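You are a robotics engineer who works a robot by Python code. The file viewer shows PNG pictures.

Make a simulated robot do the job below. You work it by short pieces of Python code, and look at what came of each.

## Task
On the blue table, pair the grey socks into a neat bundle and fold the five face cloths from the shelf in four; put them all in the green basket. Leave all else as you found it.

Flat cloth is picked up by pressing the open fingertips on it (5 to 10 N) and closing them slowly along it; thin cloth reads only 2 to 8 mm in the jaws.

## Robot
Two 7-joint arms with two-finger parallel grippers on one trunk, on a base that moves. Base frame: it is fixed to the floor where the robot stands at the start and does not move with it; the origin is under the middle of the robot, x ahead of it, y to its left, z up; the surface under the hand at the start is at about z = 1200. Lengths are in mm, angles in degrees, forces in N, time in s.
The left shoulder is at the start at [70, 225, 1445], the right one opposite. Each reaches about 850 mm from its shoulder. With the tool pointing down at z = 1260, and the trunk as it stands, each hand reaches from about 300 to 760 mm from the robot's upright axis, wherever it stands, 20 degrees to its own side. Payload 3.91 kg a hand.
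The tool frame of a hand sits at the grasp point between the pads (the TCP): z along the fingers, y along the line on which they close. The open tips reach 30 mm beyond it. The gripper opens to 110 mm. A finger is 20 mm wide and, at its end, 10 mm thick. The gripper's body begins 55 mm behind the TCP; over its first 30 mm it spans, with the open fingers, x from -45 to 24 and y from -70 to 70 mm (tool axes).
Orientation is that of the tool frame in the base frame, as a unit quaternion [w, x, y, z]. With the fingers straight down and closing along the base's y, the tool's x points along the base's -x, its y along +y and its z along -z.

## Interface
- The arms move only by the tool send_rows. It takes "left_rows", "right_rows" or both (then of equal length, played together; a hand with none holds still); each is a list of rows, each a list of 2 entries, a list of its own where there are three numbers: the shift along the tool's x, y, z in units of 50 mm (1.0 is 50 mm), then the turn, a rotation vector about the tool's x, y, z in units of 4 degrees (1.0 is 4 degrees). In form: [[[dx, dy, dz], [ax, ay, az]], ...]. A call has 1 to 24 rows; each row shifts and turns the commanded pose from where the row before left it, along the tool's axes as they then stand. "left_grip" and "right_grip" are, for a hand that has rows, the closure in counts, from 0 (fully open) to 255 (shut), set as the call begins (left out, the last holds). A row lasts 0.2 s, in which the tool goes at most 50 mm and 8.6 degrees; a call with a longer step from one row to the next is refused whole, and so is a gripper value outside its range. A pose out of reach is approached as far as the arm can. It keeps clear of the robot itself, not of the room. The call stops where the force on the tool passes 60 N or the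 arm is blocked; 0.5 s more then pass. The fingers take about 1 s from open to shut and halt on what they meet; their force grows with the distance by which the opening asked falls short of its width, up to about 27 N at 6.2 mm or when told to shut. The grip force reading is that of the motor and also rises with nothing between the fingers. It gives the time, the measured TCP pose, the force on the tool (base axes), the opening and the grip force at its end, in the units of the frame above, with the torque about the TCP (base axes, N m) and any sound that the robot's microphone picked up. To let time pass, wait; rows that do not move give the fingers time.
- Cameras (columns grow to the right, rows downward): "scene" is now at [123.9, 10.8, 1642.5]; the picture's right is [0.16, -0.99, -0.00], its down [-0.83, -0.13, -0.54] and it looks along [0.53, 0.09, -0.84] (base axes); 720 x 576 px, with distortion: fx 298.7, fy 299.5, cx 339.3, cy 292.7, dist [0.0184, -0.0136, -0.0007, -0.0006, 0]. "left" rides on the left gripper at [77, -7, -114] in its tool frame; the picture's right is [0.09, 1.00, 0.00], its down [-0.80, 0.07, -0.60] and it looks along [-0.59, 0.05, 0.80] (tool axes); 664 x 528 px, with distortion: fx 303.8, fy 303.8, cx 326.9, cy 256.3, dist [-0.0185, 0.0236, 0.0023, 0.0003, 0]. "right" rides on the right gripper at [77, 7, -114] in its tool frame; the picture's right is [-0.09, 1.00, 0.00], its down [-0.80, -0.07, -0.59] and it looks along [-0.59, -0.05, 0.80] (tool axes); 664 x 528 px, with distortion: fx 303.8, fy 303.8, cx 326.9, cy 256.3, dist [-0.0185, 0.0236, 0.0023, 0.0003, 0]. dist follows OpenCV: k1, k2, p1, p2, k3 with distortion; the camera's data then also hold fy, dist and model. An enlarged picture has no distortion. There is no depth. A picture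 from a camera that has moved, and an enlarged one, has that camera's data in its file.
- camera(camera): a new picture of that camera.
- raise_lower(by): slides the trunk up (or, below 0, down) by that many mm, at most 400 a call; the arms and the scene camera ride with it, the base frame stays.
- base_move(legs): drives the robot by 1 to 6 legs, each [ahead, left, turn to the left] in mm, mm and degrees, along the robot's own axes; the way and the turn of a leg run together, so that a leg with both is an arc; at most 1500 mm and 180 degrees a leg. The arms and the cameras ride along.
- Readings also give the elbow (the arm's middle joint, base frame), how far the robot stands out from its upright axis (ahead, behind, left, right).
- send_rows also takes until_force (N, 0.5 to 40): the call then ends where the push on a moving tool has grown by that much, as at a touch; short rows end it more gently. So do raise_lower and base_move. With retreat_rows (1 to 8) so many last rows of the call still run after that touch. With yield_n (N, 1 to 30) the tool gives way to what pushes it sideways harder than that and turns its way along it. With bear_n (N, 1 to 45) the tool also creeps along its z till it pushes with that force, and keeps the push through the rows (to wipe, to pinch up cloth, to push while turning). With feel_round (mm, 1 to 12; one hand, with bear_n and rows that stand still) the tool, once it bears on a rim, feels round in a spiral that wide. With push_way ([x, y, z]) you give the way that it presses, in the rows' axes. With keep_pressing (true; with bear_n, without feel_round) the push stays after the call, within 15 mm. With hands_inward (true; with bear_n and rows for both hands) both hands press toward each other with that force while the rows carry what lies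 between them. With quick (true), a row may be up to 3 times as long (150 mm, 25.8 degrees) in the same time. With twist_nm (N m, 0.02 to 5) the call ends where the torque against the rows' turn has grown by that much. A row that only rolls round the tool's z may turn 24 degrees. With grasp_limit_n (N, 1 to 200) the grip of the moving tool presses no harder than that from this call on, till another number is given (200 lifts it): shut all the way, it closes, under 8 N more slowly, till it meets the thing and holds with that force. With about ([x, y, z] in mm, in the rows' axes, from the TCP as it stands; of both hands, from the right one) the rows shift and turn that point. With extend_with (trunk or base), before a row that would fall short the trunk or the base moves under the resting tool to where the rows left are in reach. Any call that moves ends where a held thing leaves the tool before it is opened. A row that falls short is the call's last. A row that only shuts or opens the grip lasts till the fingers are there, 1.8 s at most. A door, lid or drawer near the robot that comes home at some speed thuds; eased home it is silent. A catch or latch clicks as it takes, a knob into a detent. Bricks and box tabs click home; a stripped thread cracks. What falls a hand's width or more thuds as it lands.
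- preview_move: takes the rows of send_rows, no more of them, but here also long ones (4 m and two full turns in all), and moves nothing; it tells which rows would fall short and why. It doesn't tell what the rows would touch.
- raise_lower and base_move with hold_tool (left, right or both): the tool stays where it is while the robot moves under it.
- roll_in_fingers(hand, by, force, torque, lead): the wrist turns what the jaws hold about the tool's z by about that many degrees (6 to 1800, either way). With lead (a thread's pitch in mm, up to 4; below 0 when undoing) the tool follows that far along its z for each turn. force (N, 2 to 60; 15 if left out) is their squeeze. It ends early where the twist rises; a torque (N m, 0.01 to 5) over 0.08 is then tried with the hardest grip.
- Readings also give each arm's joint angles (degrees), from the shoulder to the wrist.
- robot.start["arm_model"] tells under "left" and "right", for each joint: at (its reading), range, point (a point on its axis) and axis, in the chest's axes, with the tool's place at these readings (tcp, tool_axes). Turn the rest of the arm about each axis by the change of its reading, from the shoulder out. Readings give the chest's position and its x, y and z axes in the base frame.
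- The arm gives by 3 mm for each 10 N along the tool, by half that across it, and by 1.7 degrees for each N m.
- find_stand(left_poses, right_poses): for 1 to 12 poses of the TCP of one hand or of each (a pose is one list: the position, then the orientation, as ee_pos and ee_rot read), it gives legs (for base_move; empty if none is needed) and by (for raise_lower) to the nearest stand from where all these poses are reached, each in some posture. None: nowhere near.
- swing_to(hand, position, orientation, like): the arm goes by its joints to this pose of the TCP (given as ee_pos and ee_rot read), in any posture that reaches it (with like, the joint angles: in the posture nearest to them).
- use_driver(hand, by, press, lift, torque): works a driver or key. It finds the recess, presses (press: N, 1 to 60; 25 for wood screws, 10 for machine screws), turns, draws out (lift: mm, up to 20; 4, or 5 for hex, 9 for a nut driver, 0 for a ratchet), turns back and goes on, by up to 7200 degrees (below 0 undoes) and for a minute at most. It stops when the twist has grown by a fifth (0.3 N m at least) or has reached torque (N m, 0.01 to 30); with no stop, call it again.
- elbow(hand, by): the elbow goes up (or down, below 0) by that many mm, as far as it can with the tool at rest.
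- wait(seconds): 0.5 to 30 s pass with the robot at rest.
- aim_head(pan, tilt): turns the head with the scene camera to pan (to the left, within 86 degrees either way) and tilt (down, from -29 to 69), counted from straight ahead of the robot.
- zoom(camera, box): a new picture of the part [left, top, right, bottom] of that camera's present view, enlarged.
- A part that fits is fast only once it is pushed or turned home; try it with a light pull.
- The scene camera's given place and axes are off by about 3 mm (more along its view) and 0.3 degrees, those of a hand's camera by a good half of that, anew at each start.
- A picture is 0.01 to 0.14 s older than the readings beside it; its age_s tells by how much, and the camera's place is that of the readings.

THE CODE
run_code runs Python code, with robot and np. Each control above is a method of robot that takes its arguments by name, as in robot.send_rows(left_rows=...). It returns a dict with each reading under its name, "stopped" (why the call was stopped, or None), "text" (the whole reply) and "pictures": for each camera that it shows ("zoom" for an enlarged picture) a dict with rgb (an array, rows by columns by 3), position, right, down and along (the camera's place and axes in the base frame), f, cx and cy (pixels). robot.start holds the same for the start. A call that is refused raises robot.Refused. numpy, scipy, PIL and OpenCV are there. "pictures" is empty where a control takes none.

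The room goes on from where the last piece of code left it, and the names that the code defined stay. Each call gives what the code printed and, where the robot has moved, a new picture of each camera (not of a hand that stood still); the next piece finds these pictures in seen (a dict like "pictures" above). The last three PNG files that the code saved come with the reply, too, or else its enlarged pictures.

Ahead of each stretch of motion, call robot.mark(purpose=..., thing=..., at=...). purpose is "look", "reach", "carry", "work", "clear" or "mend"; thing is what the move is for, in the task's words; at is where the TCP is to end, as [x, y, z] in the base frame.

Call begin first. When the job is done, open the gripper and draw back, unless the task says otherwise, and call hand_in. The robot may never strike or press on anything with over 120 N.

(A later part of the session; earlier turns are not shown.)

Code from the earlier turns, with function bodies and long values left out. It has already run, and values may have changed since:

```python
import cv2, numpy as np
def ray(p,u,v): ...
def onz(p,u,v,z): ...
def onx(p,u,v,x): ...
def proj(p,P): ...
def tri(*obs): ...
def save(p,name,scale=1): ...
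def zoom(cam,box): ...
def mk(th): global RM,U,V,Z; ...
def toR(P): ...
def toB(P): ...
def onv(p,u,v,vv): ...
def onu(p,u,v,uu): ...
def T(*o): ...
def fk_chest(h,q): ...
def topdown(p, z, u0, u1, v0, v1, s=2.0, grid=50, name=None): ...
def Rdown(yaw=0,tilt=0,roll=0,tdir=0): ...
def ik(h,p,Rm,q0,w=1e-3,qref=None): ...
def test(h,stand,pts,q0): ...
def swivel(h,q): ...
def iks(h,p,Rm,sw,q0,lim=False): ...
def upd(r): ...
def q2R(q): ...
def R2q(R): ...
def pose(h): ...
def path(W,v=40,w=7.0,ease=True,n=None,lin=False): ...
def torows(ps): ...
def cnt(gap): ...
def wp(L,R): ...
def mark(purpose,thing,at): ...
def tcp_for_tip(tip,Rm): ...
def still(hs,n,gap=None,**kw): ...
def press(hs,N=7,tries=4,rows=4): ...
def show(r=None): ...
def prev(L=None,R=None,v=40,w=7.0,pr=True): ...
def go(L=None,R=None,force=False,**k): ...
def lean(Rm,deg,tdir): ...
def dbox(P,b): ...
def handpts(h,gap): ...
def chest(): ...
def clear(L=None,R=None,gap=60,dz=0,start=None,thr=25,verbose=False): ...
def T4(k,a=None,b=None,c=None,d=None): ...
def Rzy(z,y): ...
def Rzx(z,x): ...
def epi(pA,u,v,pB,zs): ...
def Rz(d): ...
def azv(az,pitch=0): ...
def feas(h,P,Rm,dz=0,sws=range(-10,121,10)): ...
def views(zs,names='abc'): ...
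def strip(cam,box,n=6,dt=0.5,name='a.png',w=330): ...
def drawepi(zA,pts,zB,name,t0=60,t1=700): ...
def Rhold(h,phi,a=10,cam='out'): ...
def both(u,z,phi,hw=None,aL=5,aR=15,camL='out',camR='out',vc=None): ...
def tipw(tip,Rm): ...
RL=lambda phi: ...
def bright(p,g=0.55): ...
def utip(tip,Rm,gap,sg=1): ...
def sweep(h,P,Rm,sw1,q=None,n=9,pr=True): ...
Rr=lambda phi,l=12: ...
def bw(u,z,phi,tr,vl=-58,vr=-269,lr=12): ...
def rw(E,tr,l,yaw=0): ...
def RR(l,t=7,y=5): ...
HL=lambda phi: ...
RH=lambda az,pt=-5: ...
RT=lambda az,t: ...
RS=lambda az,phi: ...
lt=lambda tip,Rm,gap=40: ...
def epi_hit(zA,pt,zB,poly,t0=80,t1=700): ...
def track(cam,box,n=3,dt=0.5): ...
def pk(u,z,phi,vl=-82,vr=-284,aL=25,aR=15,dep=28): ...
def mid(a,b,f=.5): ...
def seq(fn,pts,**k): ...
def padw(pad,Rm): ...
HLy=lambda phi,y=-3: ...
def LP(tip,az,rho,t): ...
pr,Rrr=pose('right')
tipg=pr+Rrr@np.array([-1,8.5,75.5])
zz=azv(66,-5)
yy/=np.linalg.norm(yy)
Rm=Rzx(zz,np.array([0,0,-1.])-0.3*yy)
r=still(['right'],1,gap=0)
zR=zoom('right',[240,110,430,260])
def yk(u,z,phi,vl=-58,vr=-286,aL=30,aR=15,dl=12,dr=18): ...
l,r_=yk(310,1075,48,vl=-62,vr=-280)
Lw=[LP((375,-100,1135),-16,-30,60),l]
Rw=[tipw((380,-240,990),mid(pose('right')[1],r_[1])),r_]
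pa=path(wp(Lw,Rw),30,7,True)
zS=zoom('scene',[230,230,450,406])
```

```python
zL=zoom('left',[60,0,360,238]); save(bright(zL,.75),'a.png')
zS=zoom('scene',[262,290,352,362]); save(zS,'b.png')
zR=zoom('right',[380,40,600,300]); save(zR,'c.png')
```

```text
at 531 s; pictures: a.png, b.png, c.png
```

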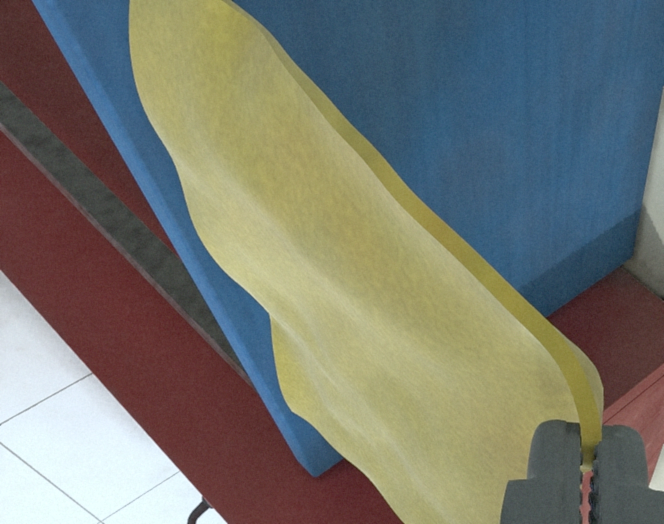

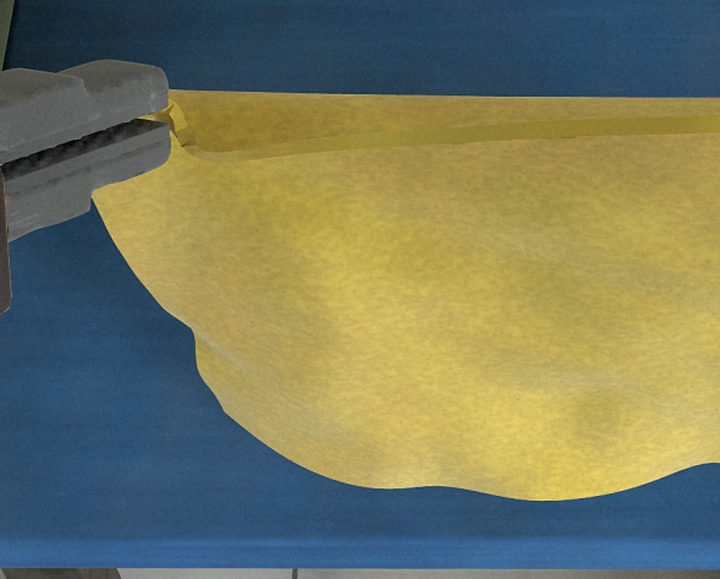

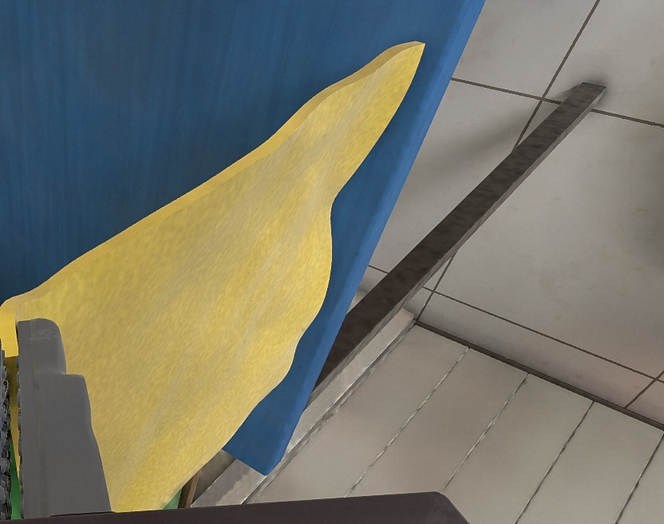

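```python
kw=dict(vl=-60,vr=-282)
for u1,ph1 in [(238,34),(246,36),(255,38),(262,40)]:
    Lw,Rw=seq(yk,[(u1,1048,ph1),(238,950,28),(320,900,28),(425,858,30),(494,838,35)],**kw)
    ok=prev(Lw,Rw,pr=False); print(u1,ok)
    if ok: break
clear(Lw,Rw,gap=5)
go(Lw,Rw,v=28)
p=zoom('scene',[240,250,440,410]); save(p,'a.png')
topdown(p,803,250,600,-400,50,s=2,name='b.png')
```

```text
238 False
246 False
255 True
left ikerr 0.0 N 16 j4min 64 j4max 142 j6min -38 end [ 28.  28. -41.  64. -35. -11. -24.] {('fing', 'table'): (17, 15), ('cam', 'bF'): (12, 15), ('cam', 'bR'): (13, 15)}
right ikerr 0.1 N 16 j4min 70 j4max 143 j6min -60 end [ 35.  28. -59.  70. -23. -29. -12.] {('fing', 'table'): (14, 15)}
t 535.6 stopped: None | sound: []
  left [486.3 -44.5 849.8] z [0.5, -0.5, -0.71] y [0.82, -0.0, 0.58] F [-0.5 -1.3 -1.8] gap 2.4 gf 27.0 q [19, 16, -14, 64, -44, -24, -45] elb [  66.  123. 1082.]
  right [ 486.6 -289.   846.2] z [0.55, 0.25, -0.79] y [-0.82, 0.0, -0.57] F [-2.6  3.2  0.5] gap 2.7 gf 26.8 q [25, 24, -43, 72, -24, -35, -25] elb [  86. -514. 1102.]
at 536 s; pictures: scene, right, left, a.png, b.png
```

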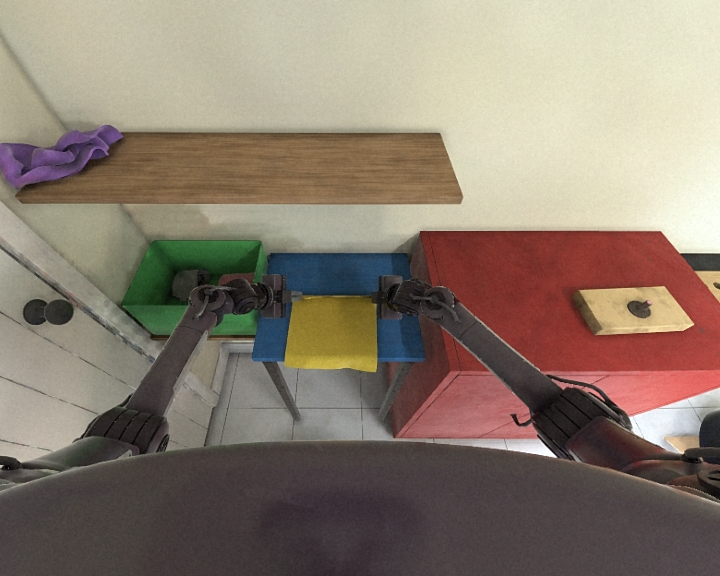

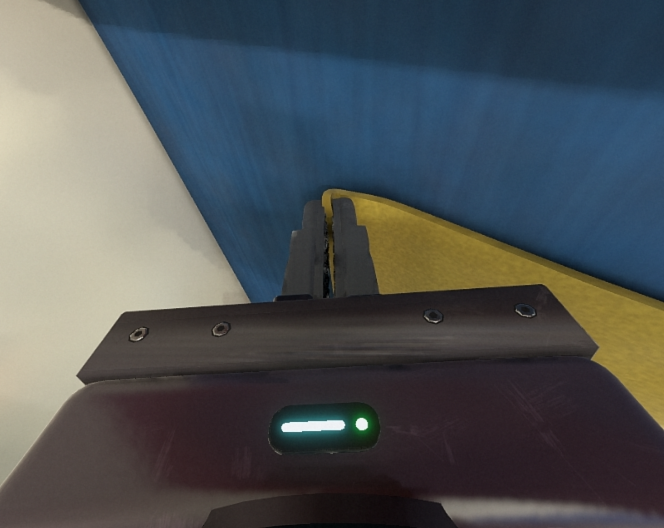

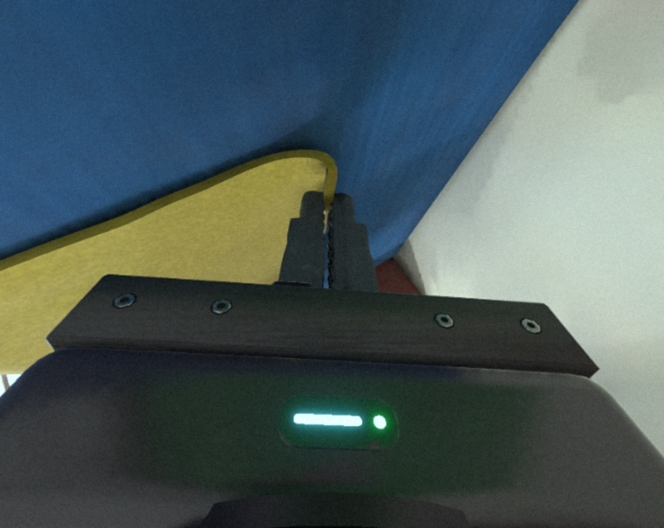

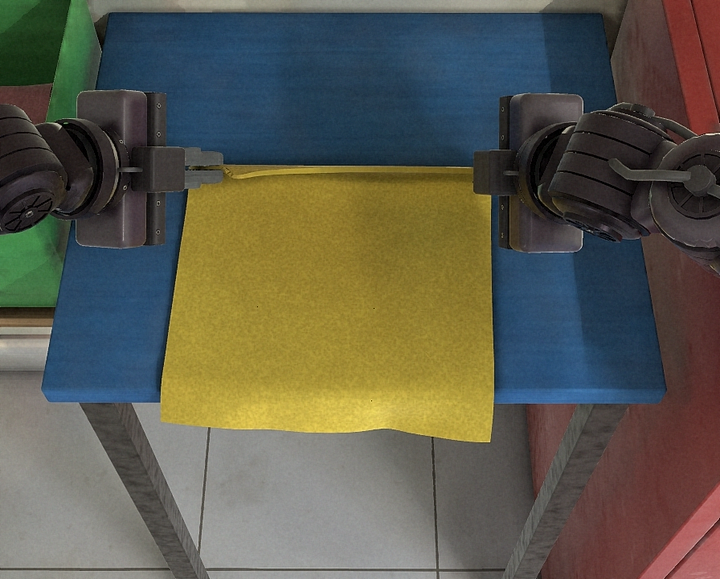

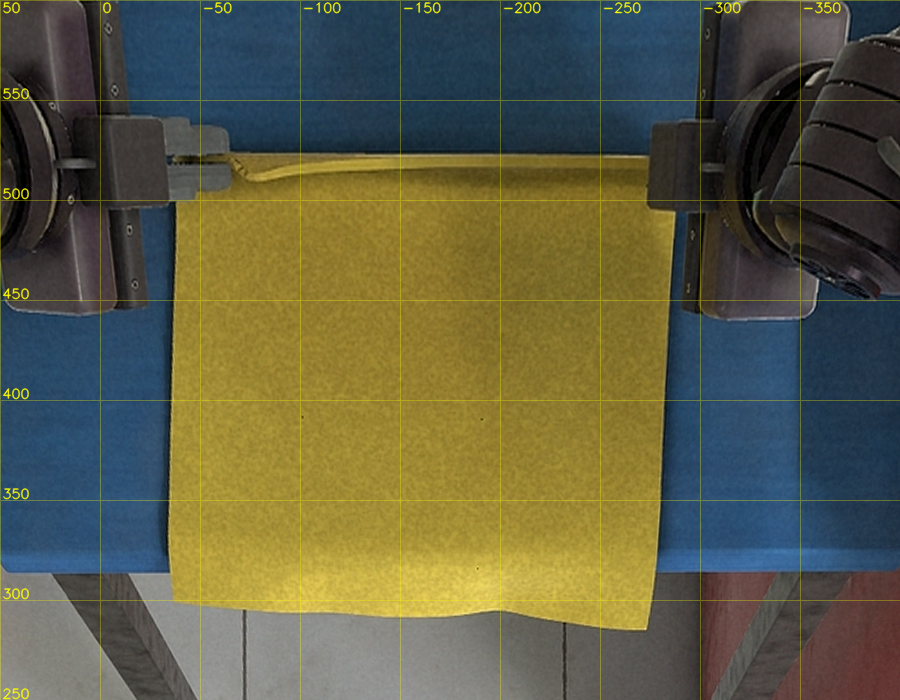

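```python
Lw=[];Rw=[]
for (uL,uR,z,ph,vl,vr) in [(499,504,843,35,-60,-282),(474,468,882,35,-58,-280),(420,412,912,38,-56,-277),(358,350,885,42,-54,-275),(309,301,832,48,-52,-273)]:
    Lw.append(yk(uL,z,ph,vl=vl)[0]); Rw.append(yk(uR,z,ph,vr=vr)[1])
print(prev(Lw,Rw)); clear(Lw,Rw,gap=5)
mark('work','yellow face cloth',Lw[-1][0])
go(Lw,Rw,v=26)
p=zoom('scene',[240,250,440,410]); save(p,'a.png')
topdown(p,810,250,600,-400,50,s=2,name='b.png')
```

```text
True
left ikerr 0.0 N 11 j4min 63 j4max 104 j6min -28 end [-19.  36. -24. 100. -13.  -9. -45.] {('fing', 'table'): (13, 10), ('cam', 'bF'): (12, 0), ('cam', 'bR'): (13, 0)}
right ikerr 0.0 N 11 j4min 71 j4max 108 j6min -45 end [ -2.  40. -60. 103.  22. -30. -43.] {('fing', 'table'): (13, 0)}
t 539.0 stopped: None | sound: []
  left [299.  -37.8 841.4] z [0.64, -0.5, -0.58] y [0.67, -0.0, 0.74] F [-0.2 -2.6 -1.2] gap 2.4 gf 26.6 q [-24, 21, -9, 100, -26, -13, -58] elb [-140.  151. 1085.]
  right [ 293.2 -282.9  838.7] z [0.72, 0.26, -0.64] y [-0.66, -0.0, -0.75] F [-0.   3.3  1.2] gap 2.7 gf 26.8 q [-1, 41, -61, 103, 23, -29, -42] elb [ -39. -590. 1112.]
at 539 s; pictures: scene, right, left, a.png, b.png
```

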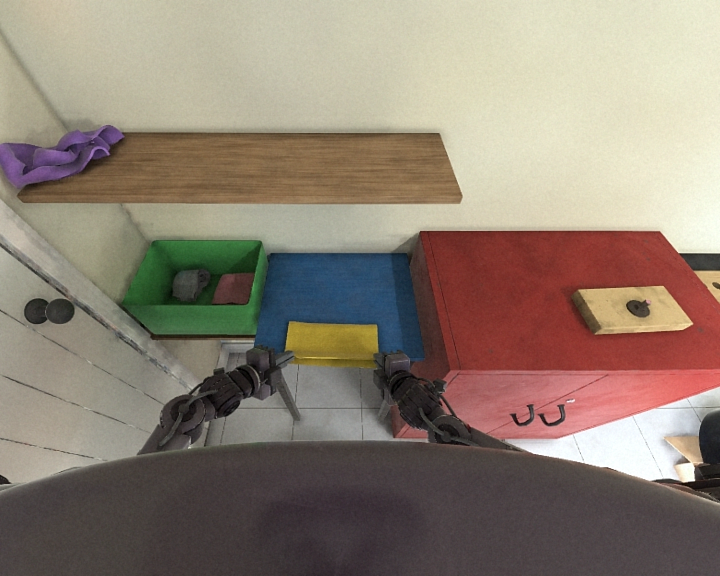

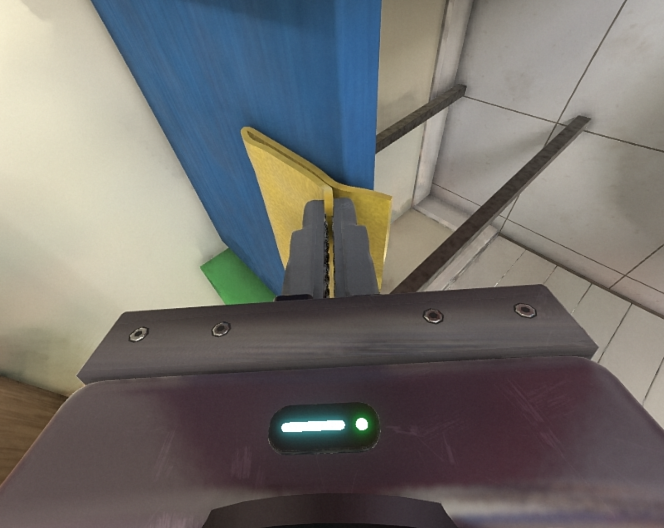

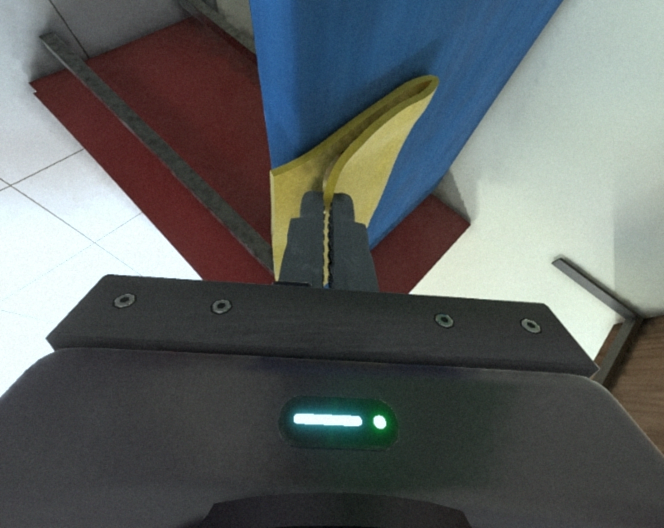

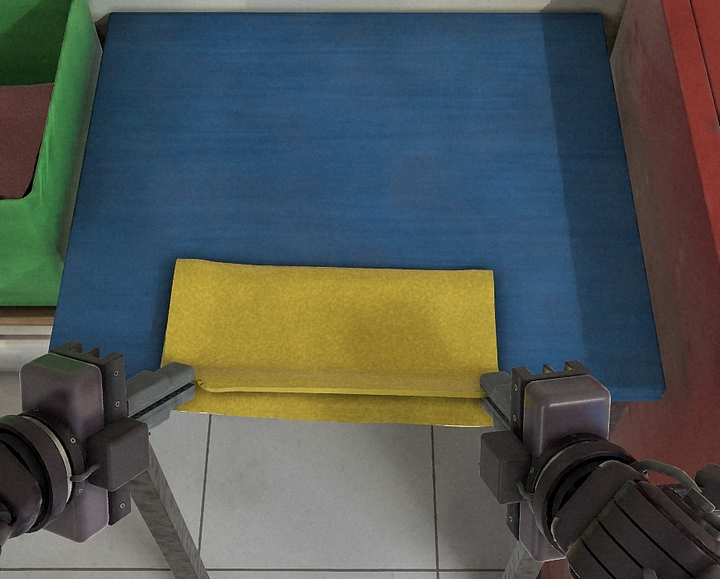

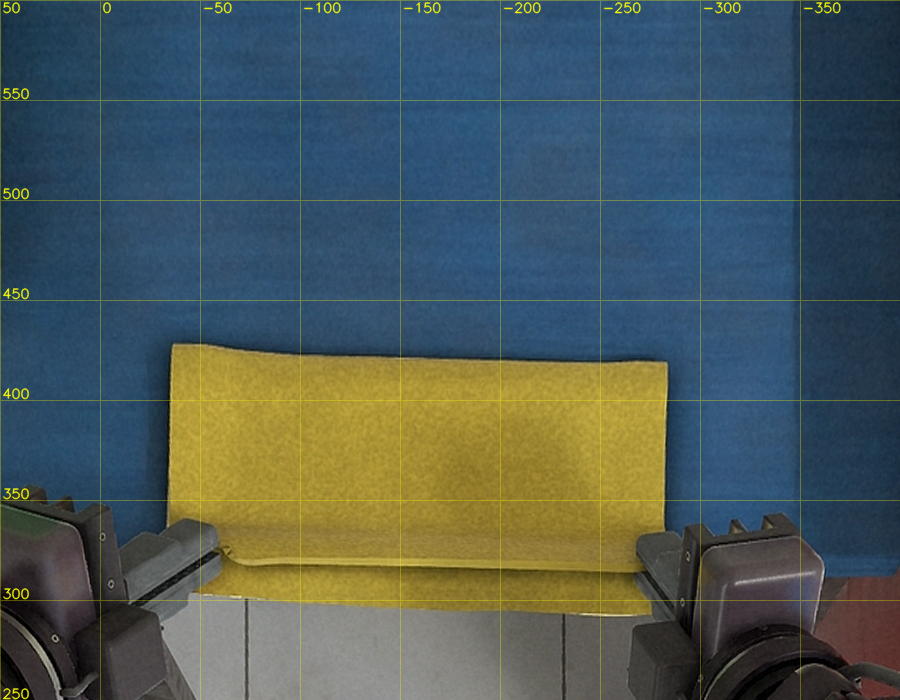

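```python
pl,Rl=pose('left'); pr,Rrr=pose('right')
Rp=RR(7,10,-2); tip=np.array([357,-268,811.])
W2=[tipw((358,-250,848),RR(7,10,-2)),tipw((360,-182,893),RR(6,11,-2)),tipw((362,-112,873),RR(4,12,-2)),tipw((363,-82,846),RR(3,12,-2)),tipw((364,-72,828),RR(2,12,-2))]
Lw=[(pl-22*Rl[:,2]+[0,8,2],Rl),((245,-5,860),Rhold('left',58,15)),((235,20,880),Rhold('left',60,5))]
for nm,Rw in [('a',[(pr-25*Rrr[:,2]+[0,-8,2],Rrr),((300,-305,885),mid(Rrr,Rp,.4)),tipw(tip+[-4,-8,45],Rp)]),
              ('b',[(pr-25*Rrr[:,2]+[0,-8,2],Rrr),((305,-310,885),lean(Rdown(45,25),24,90)),tipw(tip+[-4,-10,45],RR(14,10,0))])]:
    full=Rw+[tipw(tip,Rp)]+W2
    print(nm,prev(Lw+[(None,None)]*6,full)); clear(Lw,Rw,gap=22); clear(None,full,gap=22)
```

```text
a True
left ikerr 0.0 N 18 j4min 99 j4max 115 j6min -13 end [-46.  15. -11. 115.  10.  -8. -80.] {('fing', 'table'): (13, 0)}
right ikerr 0.0 N 18 j4min 97 j4max 114 j6min -85 end [ -2.  -5. -14.  97.   8. -85.   8.] {('fing', 'table'): (14, 0)}
right ikerr 0.0 N 28 j4min 65 j4max 113 j6min -89 end [ 19. -12. -45.  65.  10. -77.  39.] {('fing', 'table'): (8, 18)}
b True
left ikerr 0.0 N 18 j4min 99 j4max 114 j6min -13 end [-45.  17. -13. 114.  12.  -8. -78.] {('fing', 'table'): (13, 0)}
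right ikerr 0.0 N 18 j4min 88 j4max 114 j6min -60 end [ 14.  16. -19.  88. -76. -60.  97.] {('fing', 'table'): (14, 0)}
right ikerr 0.0 N 29 j4min 64 j4max 114 j6min -89 end [ 24.  -9. -47.  64. -18. -77.  67.] {('fing', 'table'): (7, 19)}
at 539 s; pictures: scene
```

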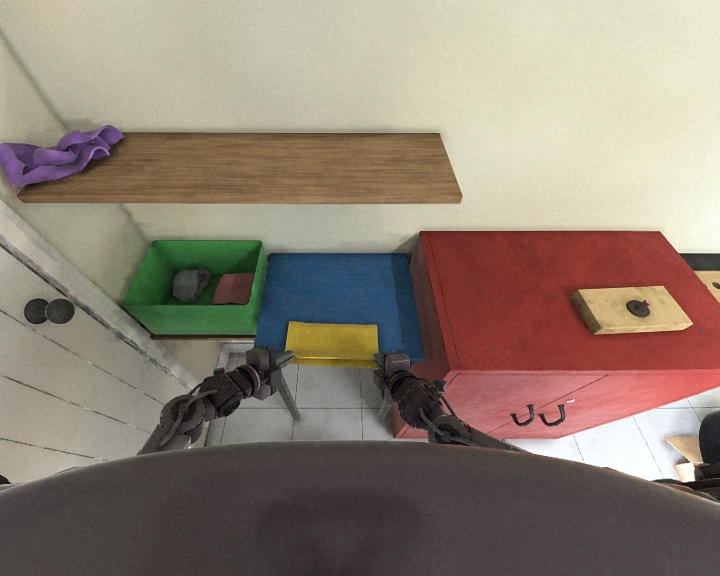

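```python
mark('clear','yellow face cloth',(235,20,880))
go([(pl+[0,2,1],Rl)],[(pr+[0,-2,1],Rrr)],gl=18,gr=18,n=3,ease=False,quiet=True)
go(Lw,Rw,v=32)
p=zoom('scene',[240,250,440,410]); save(p,'a.png')
topdown(p,810,250,600,-400,50,s=2,name='b.png')
```

```text
t 546.0 stopped: None | sound: []
  left [233.9  20.  880.1] z [0.87, -0.08, -0.49] y [0.5, -0.0, 0.87] F [-0.5  2.6 -1.6] gap 18.4 gf 0.0 q [-47, 11, -8, 115, 6, -7, -83] elb [-249.   99. 1134.]
  right [ 347.3 -286.3  884.8] z [0.18, 0.24, -0.95] y [0.0, 0.97, 0.24] F [-0.5  0.  -1.5] gap 18.7 gf 0.0 q [12, 14, -15, 90, -76, -62, 94] elb [  32. -472. 1067.]
at 546 s; pictures: scene, right, left, a.png, b.png
```

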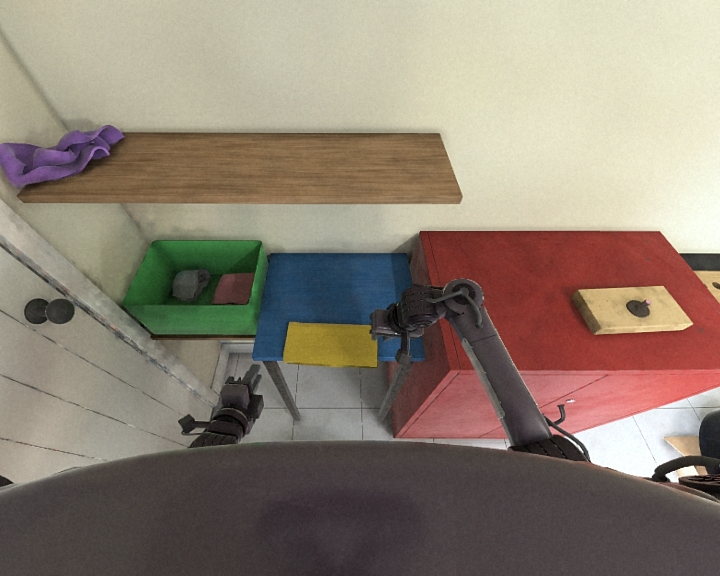

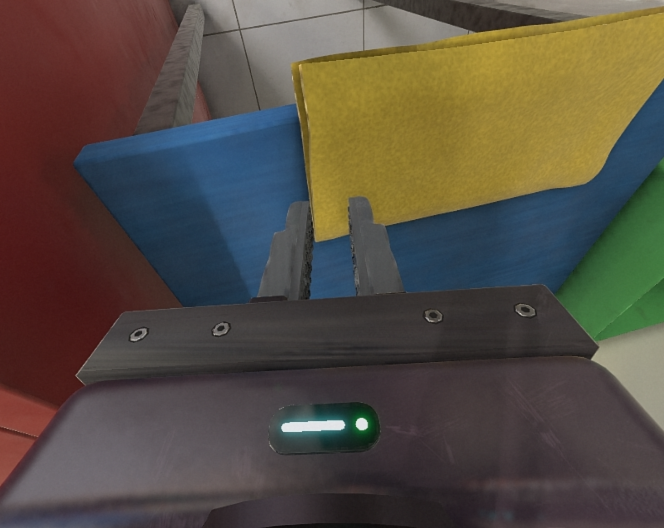

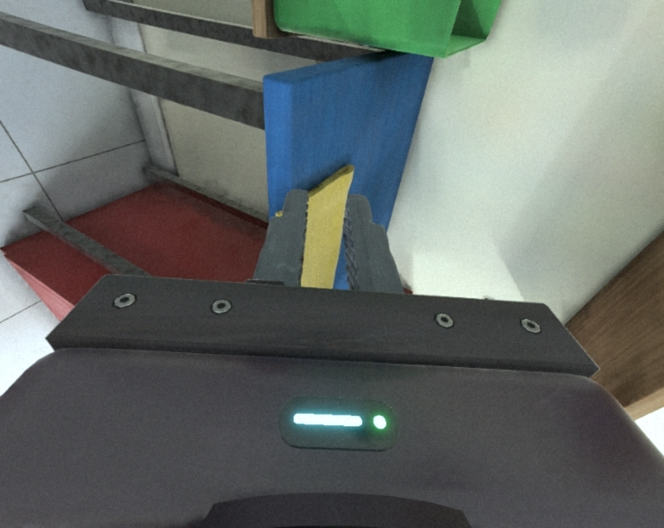

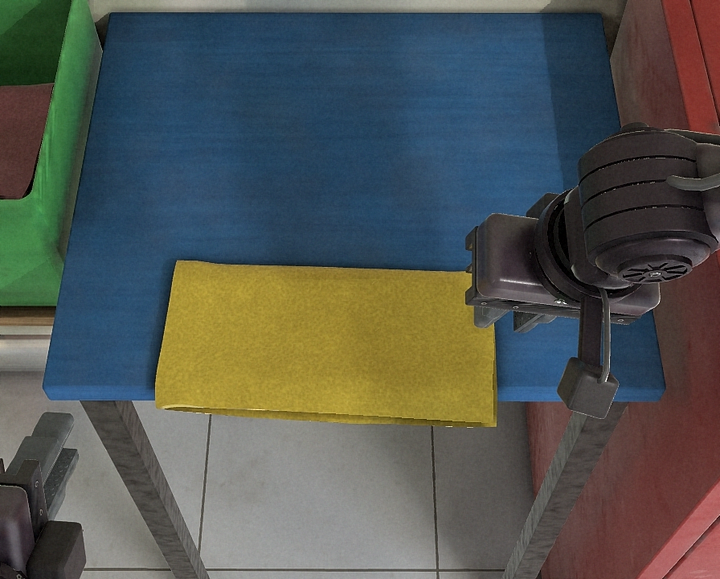

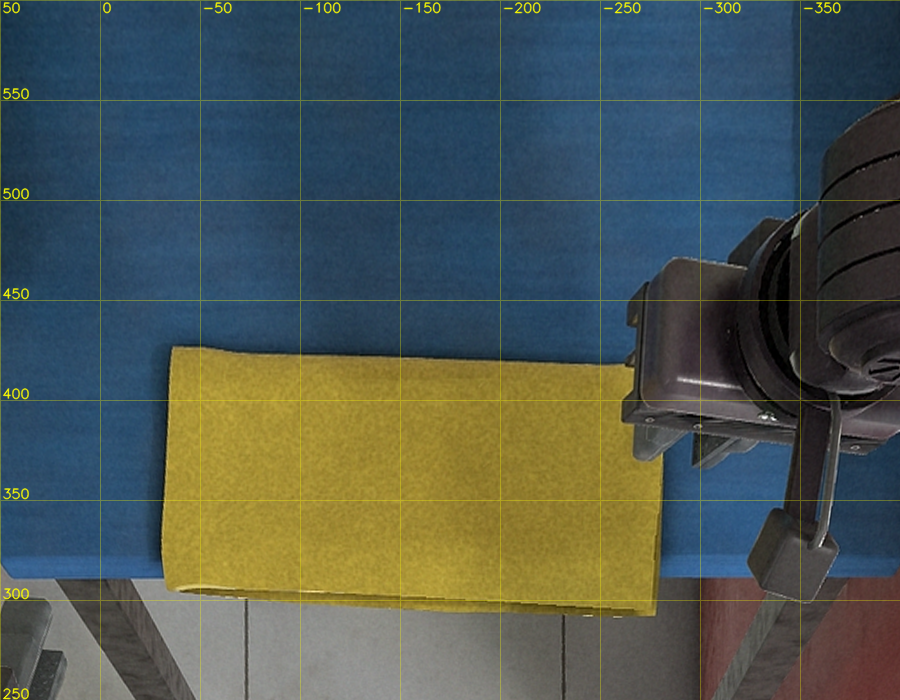

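```python
Rp=RR(6,10,-2); tip=np.array([357,-266,811.])
mark('reach','yellow face cloth',tcp_for_tip(tip,Rp))
go(R=[tipw(tip+[-1,-3,22],RR(8,10,-2)),tipw(tip,Rp)],gr=38,v=20)
r=press(['right'],8); show(r)
r=still(['right'],6,gap=0,bear_n=8); show(r)
p=zoom('scene',[240,250,440,410]); save(p,'a.png')
topdown(p,810,250,600,-400,50,s=2,name='b.png')
W2=[tipw((359,-246,848),RR(6,10,-2)),tipw((361,-180,893),RR(5,11,-2)),tipw((363,-112,873),RR(3,12,-2)),tipw((365,-83,846),RR(1,12,-2)),tipw((366,-73,828),RR(0,12,-2))]
print(prev(None,W2))
```

```text
t 547.2 stopped: None | sound: []
  left [234.2  19.9 880.1] z [0.87, -0.08, -0.49] y [0.5, -0.0, 0.87] F [-0.7  2.3 -1.6] gap 18.4 gf 0.0 q [-47, 11, -8, 115, 6, -7, -83] elb [-249.   99. 1134.]
  right [ 352.1 -269.5  839.5] z [0.17, 0.1, -0.98] y [0.04, 0.99, 0.11] F [-1.2 -0.7  0.6] gap 37.7 gf 0.0 q [14, 15, -28, 83, -59, -66, 88] elb [  46. -473. 1071.]
t 549.1 stopped: None | sound: []
  left [233.7  20.1 880.1] z [0.87, -0.08, -0.49] y [0.5, -0.0, 0.87] F [-0.7  2.3 -1.5] gap 18.4 gf 0.0 q [-47, 11, -8, 115, 6, -7, -83] elb [-248.   99. 1134.]
  right [ 352.7 -268.2  834.2] z [0.17, 0.1, -0.98] y [0.04, 0.99, 0.11] F [-2.4 -0.8  6.9] gap 37.4 gf 0.2 q [15, 15, -29, 82, -57, -65, 87] elb [  48. -474. 1072.]
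t 551.7 stopped: None | sound: []
  left [233.8  20.4 880. ] z [0.87, -0.08, -0.49] y [0.5, -0.0, 0.87] F [-1.   2.4 -1.6] gap 18.4 gf 0.0 q [-47, 11, -8, 115, 6, -7, -83] elb [-248.   99. 1134.]
  right [ 353.7 -266.   834.8] z [0.17, 0.11, -0.98] y [0.04, 0.99, 0.12] F [0.3 1.7 8.4] gap 11.9 gf 27.0 q [15, 15, -29, 82, -56, -64, 87] elb [  48. -473. 1072.]
True
at 552 s; pictures: scene, right, a.png, b.png
```

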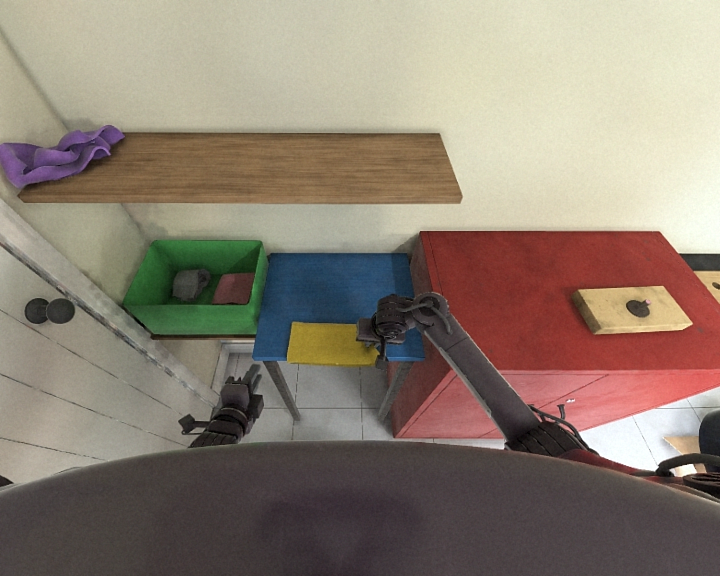

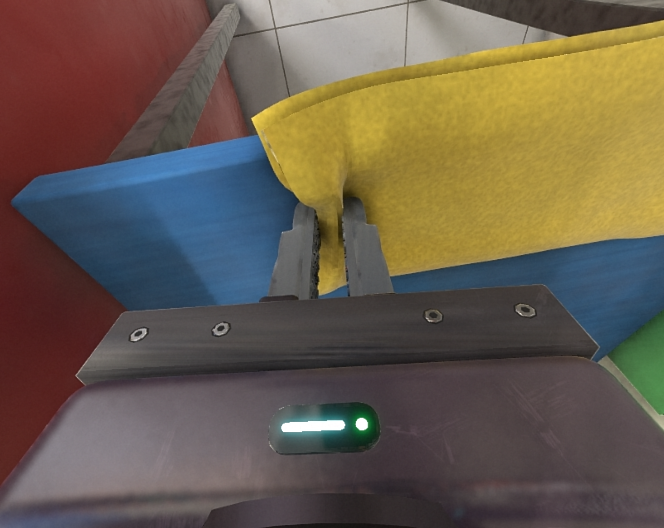

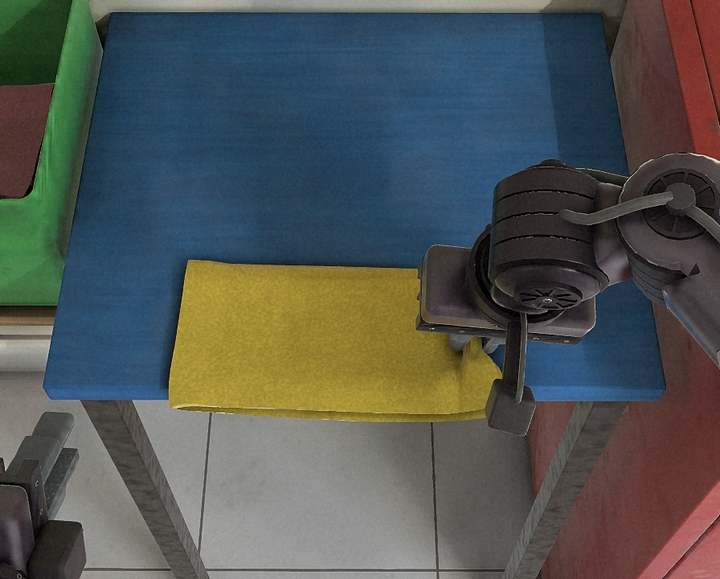

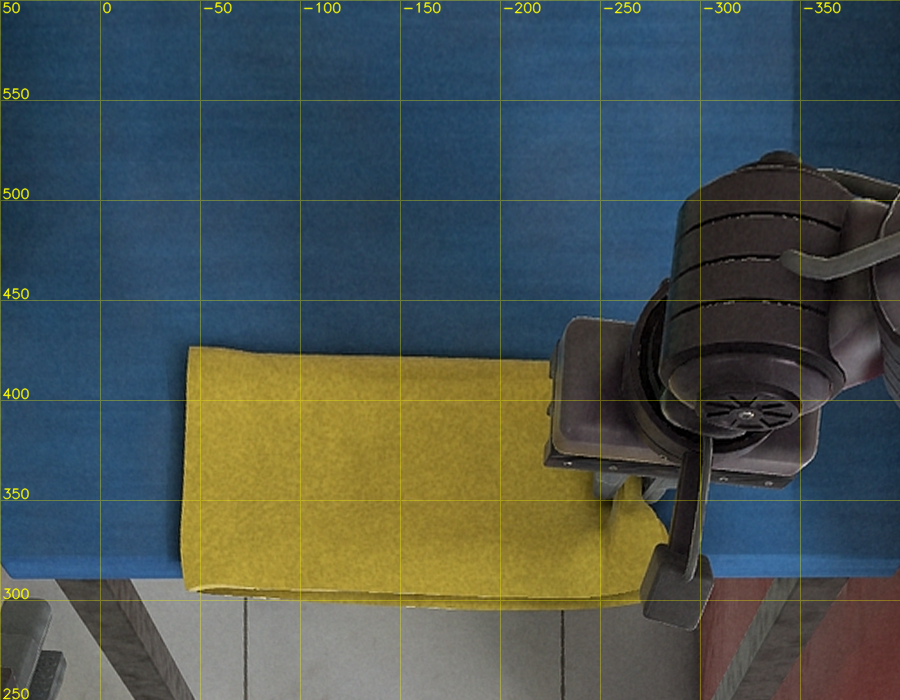

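```python
mark('work','yellow face cloth',W2[-1][0])
go(R=W2,v=28)
zR=zoom('right',[120,20,480,300]); save(zR,'a.png')
p0,R0=pose('right')
W3=[(p0+[0,24,14],R0),(p0+[0,30,40],R0),(p0+[0,0,80],RR(5,18,0)),((345,-150,975),RT(15,32))]
print(prev(None,[(p0+[0,11,7],R0)]+W3))
```

```text
t 554.5 stopped: None | sound: []
  left [233.9  20.6 880. ] z [0.87, -0.08, -0.49] y [0.5, -0.0, 0.87] F [-0.5  2.7 -1.9] gap 18.4 gf 0.1 q [-47, 11, -8, 115, 6, -7, -83] elb [-249.   99. 1134.]
  right [359.3 -73.7 851.8] z [0.2, -0.0, -0.98] y [0.03, 1.0, 0.0] F [ 1.2 -0.9  1.8] gap 11.9 gf 27.0 q [31, -8, -52, 59, -40, -73, 92] elb [ 120. -350. 1104.]
  !! right off by 5.6
True
at 555 s; pictures: scene, right, a.png
```

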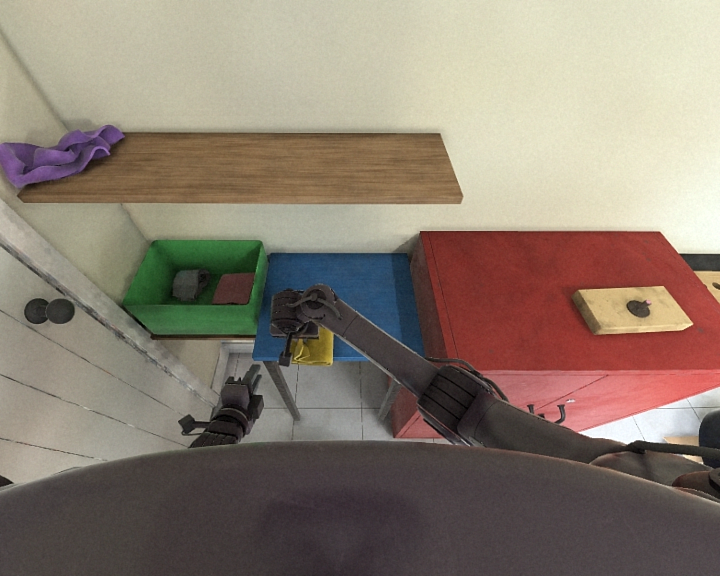

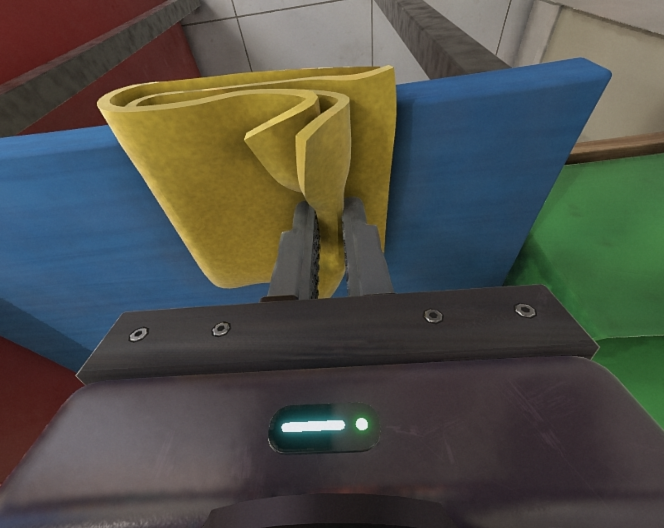

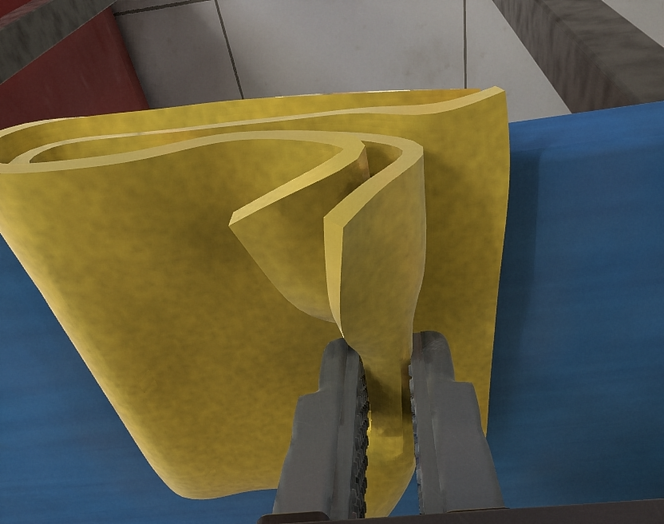

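```python
mark('clear','yellow face cloth',(345,-150,975))
go(R=[(p0+[0,11,7],R0)],gr=46,n=4,ease=False,quiet=True)
W3=[(p0+[0,20,16],R0),(p0+[0,24,40],R0),(p0+[0,-10,82],RR(5,20,0)),((345,-175,975),RT(15,34))]
go(R=W3,v=30)
p=zoom('scene',[240,250,440,410]); save(p,'a.png')
topdown(p,815,250,600,-400,50,s=2,name='b.png')
```

```text
t 557.7 stopped: None | sound: []
  left [234.2  19.9 880.1] z [0.87, -0.08, -0.49] y [0.5, -0.0, 0.87] F [ 0.1  1.8 -1.8] gap 18.4 gf 0.1 q [-47, 11, -8, 115, 6, -6, -83] elb [-248.   99. 1135.]
  right [ 344.  -176.3  975.6] z [0.54, 0.15, -0.83] y [-0.26, 0.97, 0.0] F [ 0.2  1.4 -0.1] gap 45.9 gf 0.2 q [31, 25, -58, 108, -52, -71, 101] elb [ 110. -514. 1117.]
at 558 s; pictures: scene, right, a.png, b.png
```

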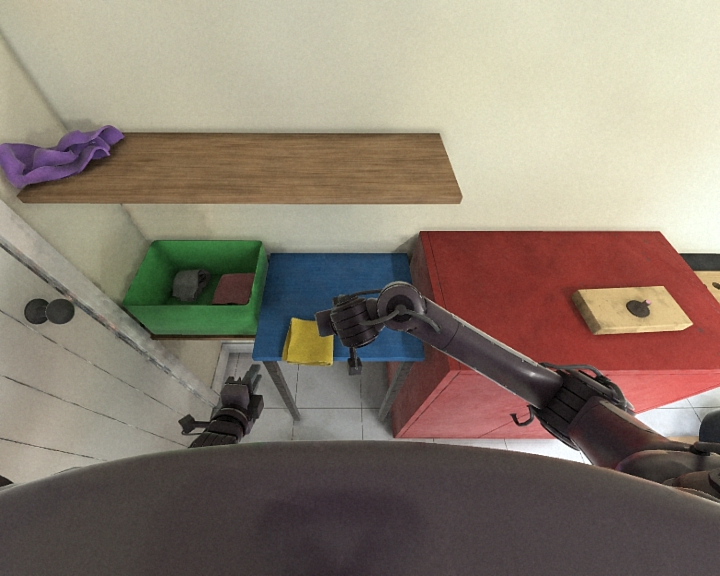

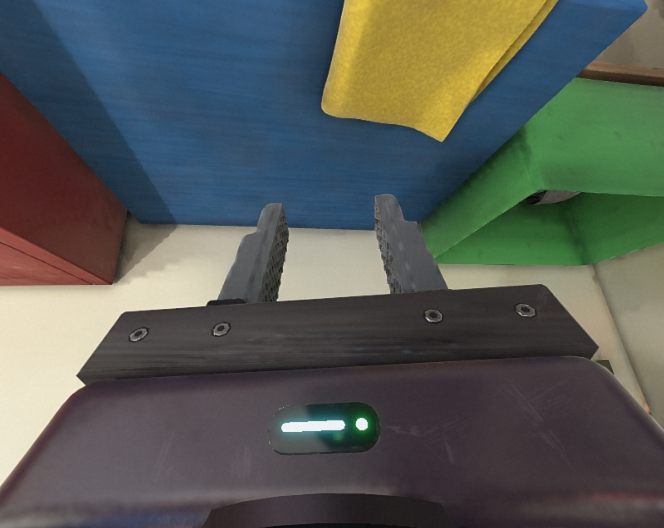

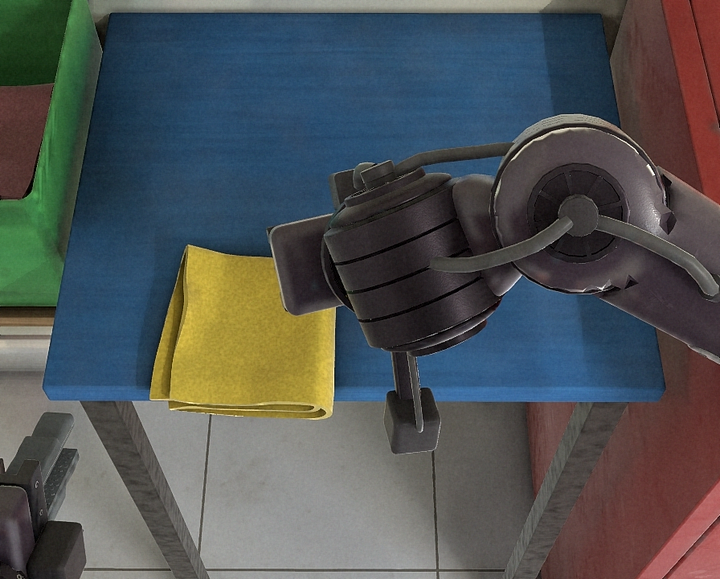

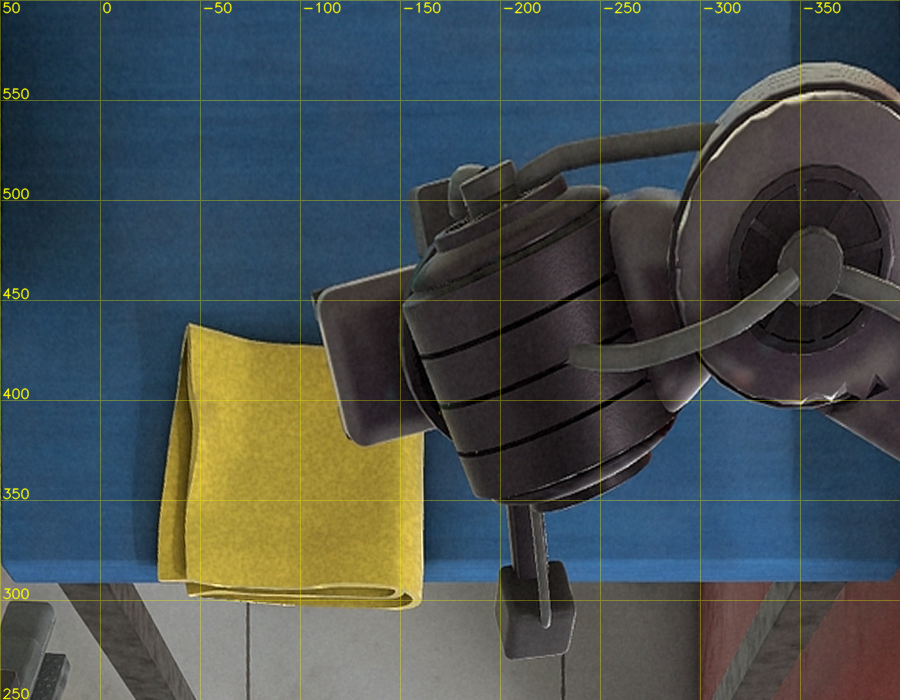

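```python
Rq=Rdown(0,17)
Rw=[tipw((440,-115,880),RR(2,20,0)),tipw((452,-100,825),Rq),tipw((446,-100,805),Rq),tipw((426,-100,804.5),Rq),tipw((434,-102,825),Rq),((400,-190,950),RT(14,38)),((320,-250,1010),RT(26,66)),((268,-250,1040),RT(33,85))]
RF=lean(Rdown(0,4),20,-90)
R0=pose('left')[1]
Lw=[((250,45,895),Rhold('left',60,5)),((262,60,910),Rdown(-80,58)),((275,72,925),Rdown(-70,55)),((290,85,945),Rdown(-58,52)),((305,98,965),lean(Rdown(-45,48),5,-90)),((340,120,1010),lean(Rdown(-20,38),14,-90)),((375,135,1040),lean(Rdown(-5,28),20,-90)),((390,140,1050),lean(Rdown(0,24),22,-90))]
print(prev(Lw,Rw)); clear(Lw,Rw,gap=50,thr=40)
print('hover',feas('left',*tipw((500,150,875),RF),dz=-120,sws=range(0,91,15)))
print('low',feas('left',*tipw((503,150,743),RF),dz=-120,sws=range(0,91,15)))
print('low',feas('left',*tipw((508,120,745),lean(Rdown(0,4),27,-90)),dz=-120,sws=range(0,91,15)))
print('clamp',feas('left',(222,-100,812),Rhold('left',80,0),dz=-120,sws=range(0,91,15)))
```

```text
True
left ikerr 0.0 N 25 j4min 102 j4max 125 j6min -50 end [ 16.  59.  -8. 102. -75. -14. 106.] {}
right ikerr 0.0 N 25 j4min 44 j4max 126 j6min -74 end [ -4.  55. -64. 125.  38.  -2.  25.] {('fing', 'table'): (2, 9)}
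hover []
low [(0, [45, 14, 29, 30, -43, -79, 14]), (15, [48, 17, 24, 24, -50, -74, 21]), (30, [50, 19, 19, 19, -54, -69, 25]), (45, [53, 20, 15, 15, -55, -66, 28]), (60, [54, 21, 12, 12, -56, -63, 29]), (75, [56, 22, 9, 10, -57, -60, 30]), (90, [58, 22, 6, 7, -57, -58, 30])]
low [(0, [48, 13, 35, 24, -42, -79, 11]), (15, [50, 15, 31, 19, -46, -75, 15]), (30, [52, 17, 28, 15, -48, -72, 18]), (45, [53, 18, 25, 12, -49, -70, 19]), (60, [55, 19, 23, 9, -50, -68, 19]), (75, [56, 19, 22, 7, -50, -66, 20]), (90, [57, 20, 20, 5, -50, -65, 20])]
clamp [(0, [-35, 14, -45, 106, 47, 13, -87]), (15, [-24, 22, -59, 104, 62, 7, -80]), (30, [-11, 27, -75, 101, 75, -2, -75])]
at 558 s; pictures: scene
```

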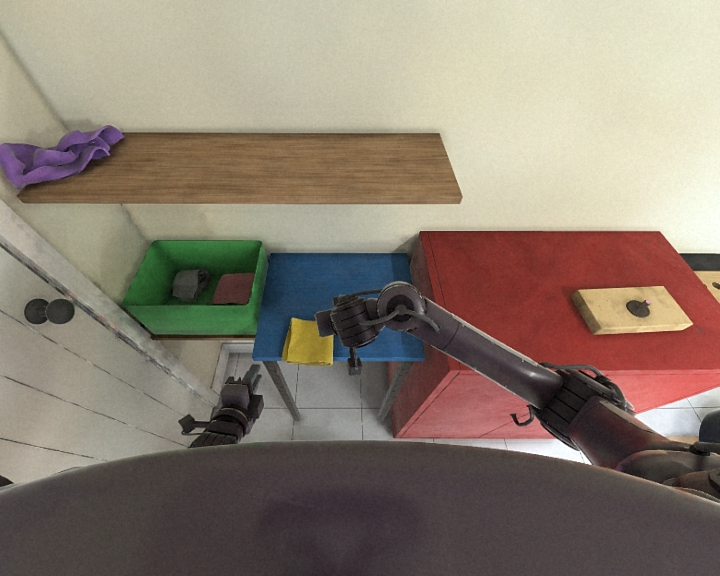

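```python
for dz in (-100,-120):
  for nm,tp,t,l in [('hover',(500,150,875),10,3),('mid',(503,150,810),7,4),('low',(503,150,743),5,6),('pull',(508,120,746),5,17)]:
    print(dz,nm,feas('left',*tipw(tp,lean(Rdown(0,t),l,-90)),dz=dz,sws=range(0,61,15)))
```

```text
-100 hover []
-100 mid [(0, [36, 9, 19, 57, -47, -88, 27]), (15, [41, 15, 11, 48, -67, -79, 49]), (30, [44, 21, 0, 44, -74, -69, 61]), (45, [48, 25, -14, 42, -77, -57, 69]), (60, [53, 29, -30, 41, -78, -44, 76])]
-100 low [(0, [36, 9, 16, 45, -27, -79, 8]), (15, [40, 15, 9, 39, -45, -73, 27]), (30, [44, 18, 0, 33, -54, -65, 39]), (45, [48, 21, -9, 28, -59, -57, 47]), (60, [51, 22, -19, 25, -62, -49, 53])]
-100 pull [(0, [42, 10, 24, 35, -40, -76, 16]), (15, [45, 14, 17, 28, -49, -70, 26]), (30, [48, 17, 10, 23, -54, -64, 32]), (45, [51, 18, 4, 19, -57, -59, 36]), (60, [53, 19, -1, 16, -58, -54, 39])]
-120 hover []
-120 mid [(0, [39, 9, 22, 56, -58, -90, 36]), (15, [43, 16, 13, 47, -75, -81, 56]), (30, [46, 21, 0, 44, -80, -70, 66]), (45, [50, 26, -14, 43, -82, -57, 73]), (60, [54, 30, -30, 43, -81, -44, 80])]
-120 low [(0, [36, 9, 17, 49, -32, -82, 13]), (15, [40, 15, 10, 41, -51, -75, 33]), (30, [44, 19, 1, 35, -60, -67, 45]), (45, [48, 22, -10, 31, -65, -58, 53]), (60, [52, 24, -22, 28, -68, -48, 60])]
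-120 pull [(0, [42, 10, 25, 37, -47, -79, 22]), (15, [45, 15, 17, 31, -56, -72, 33]), (30, [48, 17, 9, 26, -61, -65, 40]), (45, [51, 19, 2, 22, -64, -58, 44]), (60, [54, 21, -6, 18, -66, -52, 48])]
at 558 s; pictures: none, as the robot has not moved
```

```python
FD=lambda tp,t,l: tipw(tp,lean(Rdown(0,t),l,-90))
Wfix=[FD((490,150,880),26,3),FD((503,150,828),15,4),FD((503,150,780),8,5),FD((503,150,743),5,6),FD((508,120,746),5,17)]
for w in Wfix: print(feas('left',*w,dz=-100,sws=range(0,46,15)))
Lw=[((250,45,895),Rhold('left',60,5)),((262,60,910),Rdown(-80,58)),((275,72,925),Rdown(-70,57)),((290,85,945),Rdown(-58,56)),((305,98,965),Rdown(-45,54)),((345,122,1005),Rdown(-22,50)),((385,142,1035),Rdown(-5,45)),((400,150,1045),Rdown(0,43))]
print(prev(Lw,Rw)); clear(Lw,Rw,gap=50,thr=40)
w=Lw[-1]; clear(Wfix,None,gap=30,dz=-100,start={'left':(np.array(w[0])-[0,0,100],w[1])},thr=40)
```

```text
[(0, [25, 8, 24, 83, -73, -79, 50]), (15, [26, 18, 13, 81, -79, -69, 66]), (30, [27, 28, 1, 81, -79, -58, 76]), (45, [30, 38, -12, 82, -75, -48, 84])]
[(0, [31, 9, 21, 67, -56, -83, 34]), (15, [34, 17, 11, 61, -72, -74, 55]), (30, [37, 24, -2, 59, -76, -62, 67]), (45, [40, 31, -16, 59, -76, -50, 76])]
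[(0, [34, 9, 18, 55, -38, -83, 18]), (15, [38, 15, 10, 48, -58, -75, 40]), (30, [41, 21, -1, 43, -66, -65, 53]), (45, [45, 25, -14, 40, -70, -54, 63])]
[(0, [36, 9, 16, 45, -27, -79, 8]), (15, [40, 15, 9, 39, -45, -73, 27]), (30, [44, 18, 0, 33, -54, -65, 39]), (45, [48, 21, -9, 28, -59, -57, 47])]
[(0, [42, 10, 24, 35, -40, -76, 16]), (15, [45, 14, 17, 28, -49, -70, 26]), (30, [48, 17, 10, 23, -54, -64, 32]), (45, [51, 18, 4, 19, -57, -59, 36])]
True
left ikerr 0.0 N 24 j4min 114 j4max 126 j6min -74 end [  6. -15.  36. 117. -45. -74.   7.] {}
right ikerr 0.0 N 24 j4min 44 j4max 126 j6min -74 end [ -4.  56. -65. 125.  38.  -2.  25.] {('fing', 'table'): (2, 9)}
left ikerr 0.3 N 11 j4min 44 j4max 119 j6min -88 end [ 39.   2.  30.  44.  -4. -83. -19.] {('fing', 'bF'): (25, 7), ('fing', 'bR'): (23, 10), ('body', 'bF'): (11, 8), ('body', 'bR'): (2, 10), ('cam', 'bF'): (17, 10), ('wrist', 'bF'): (17, 9)}
at 558 s; pictures: scene
```

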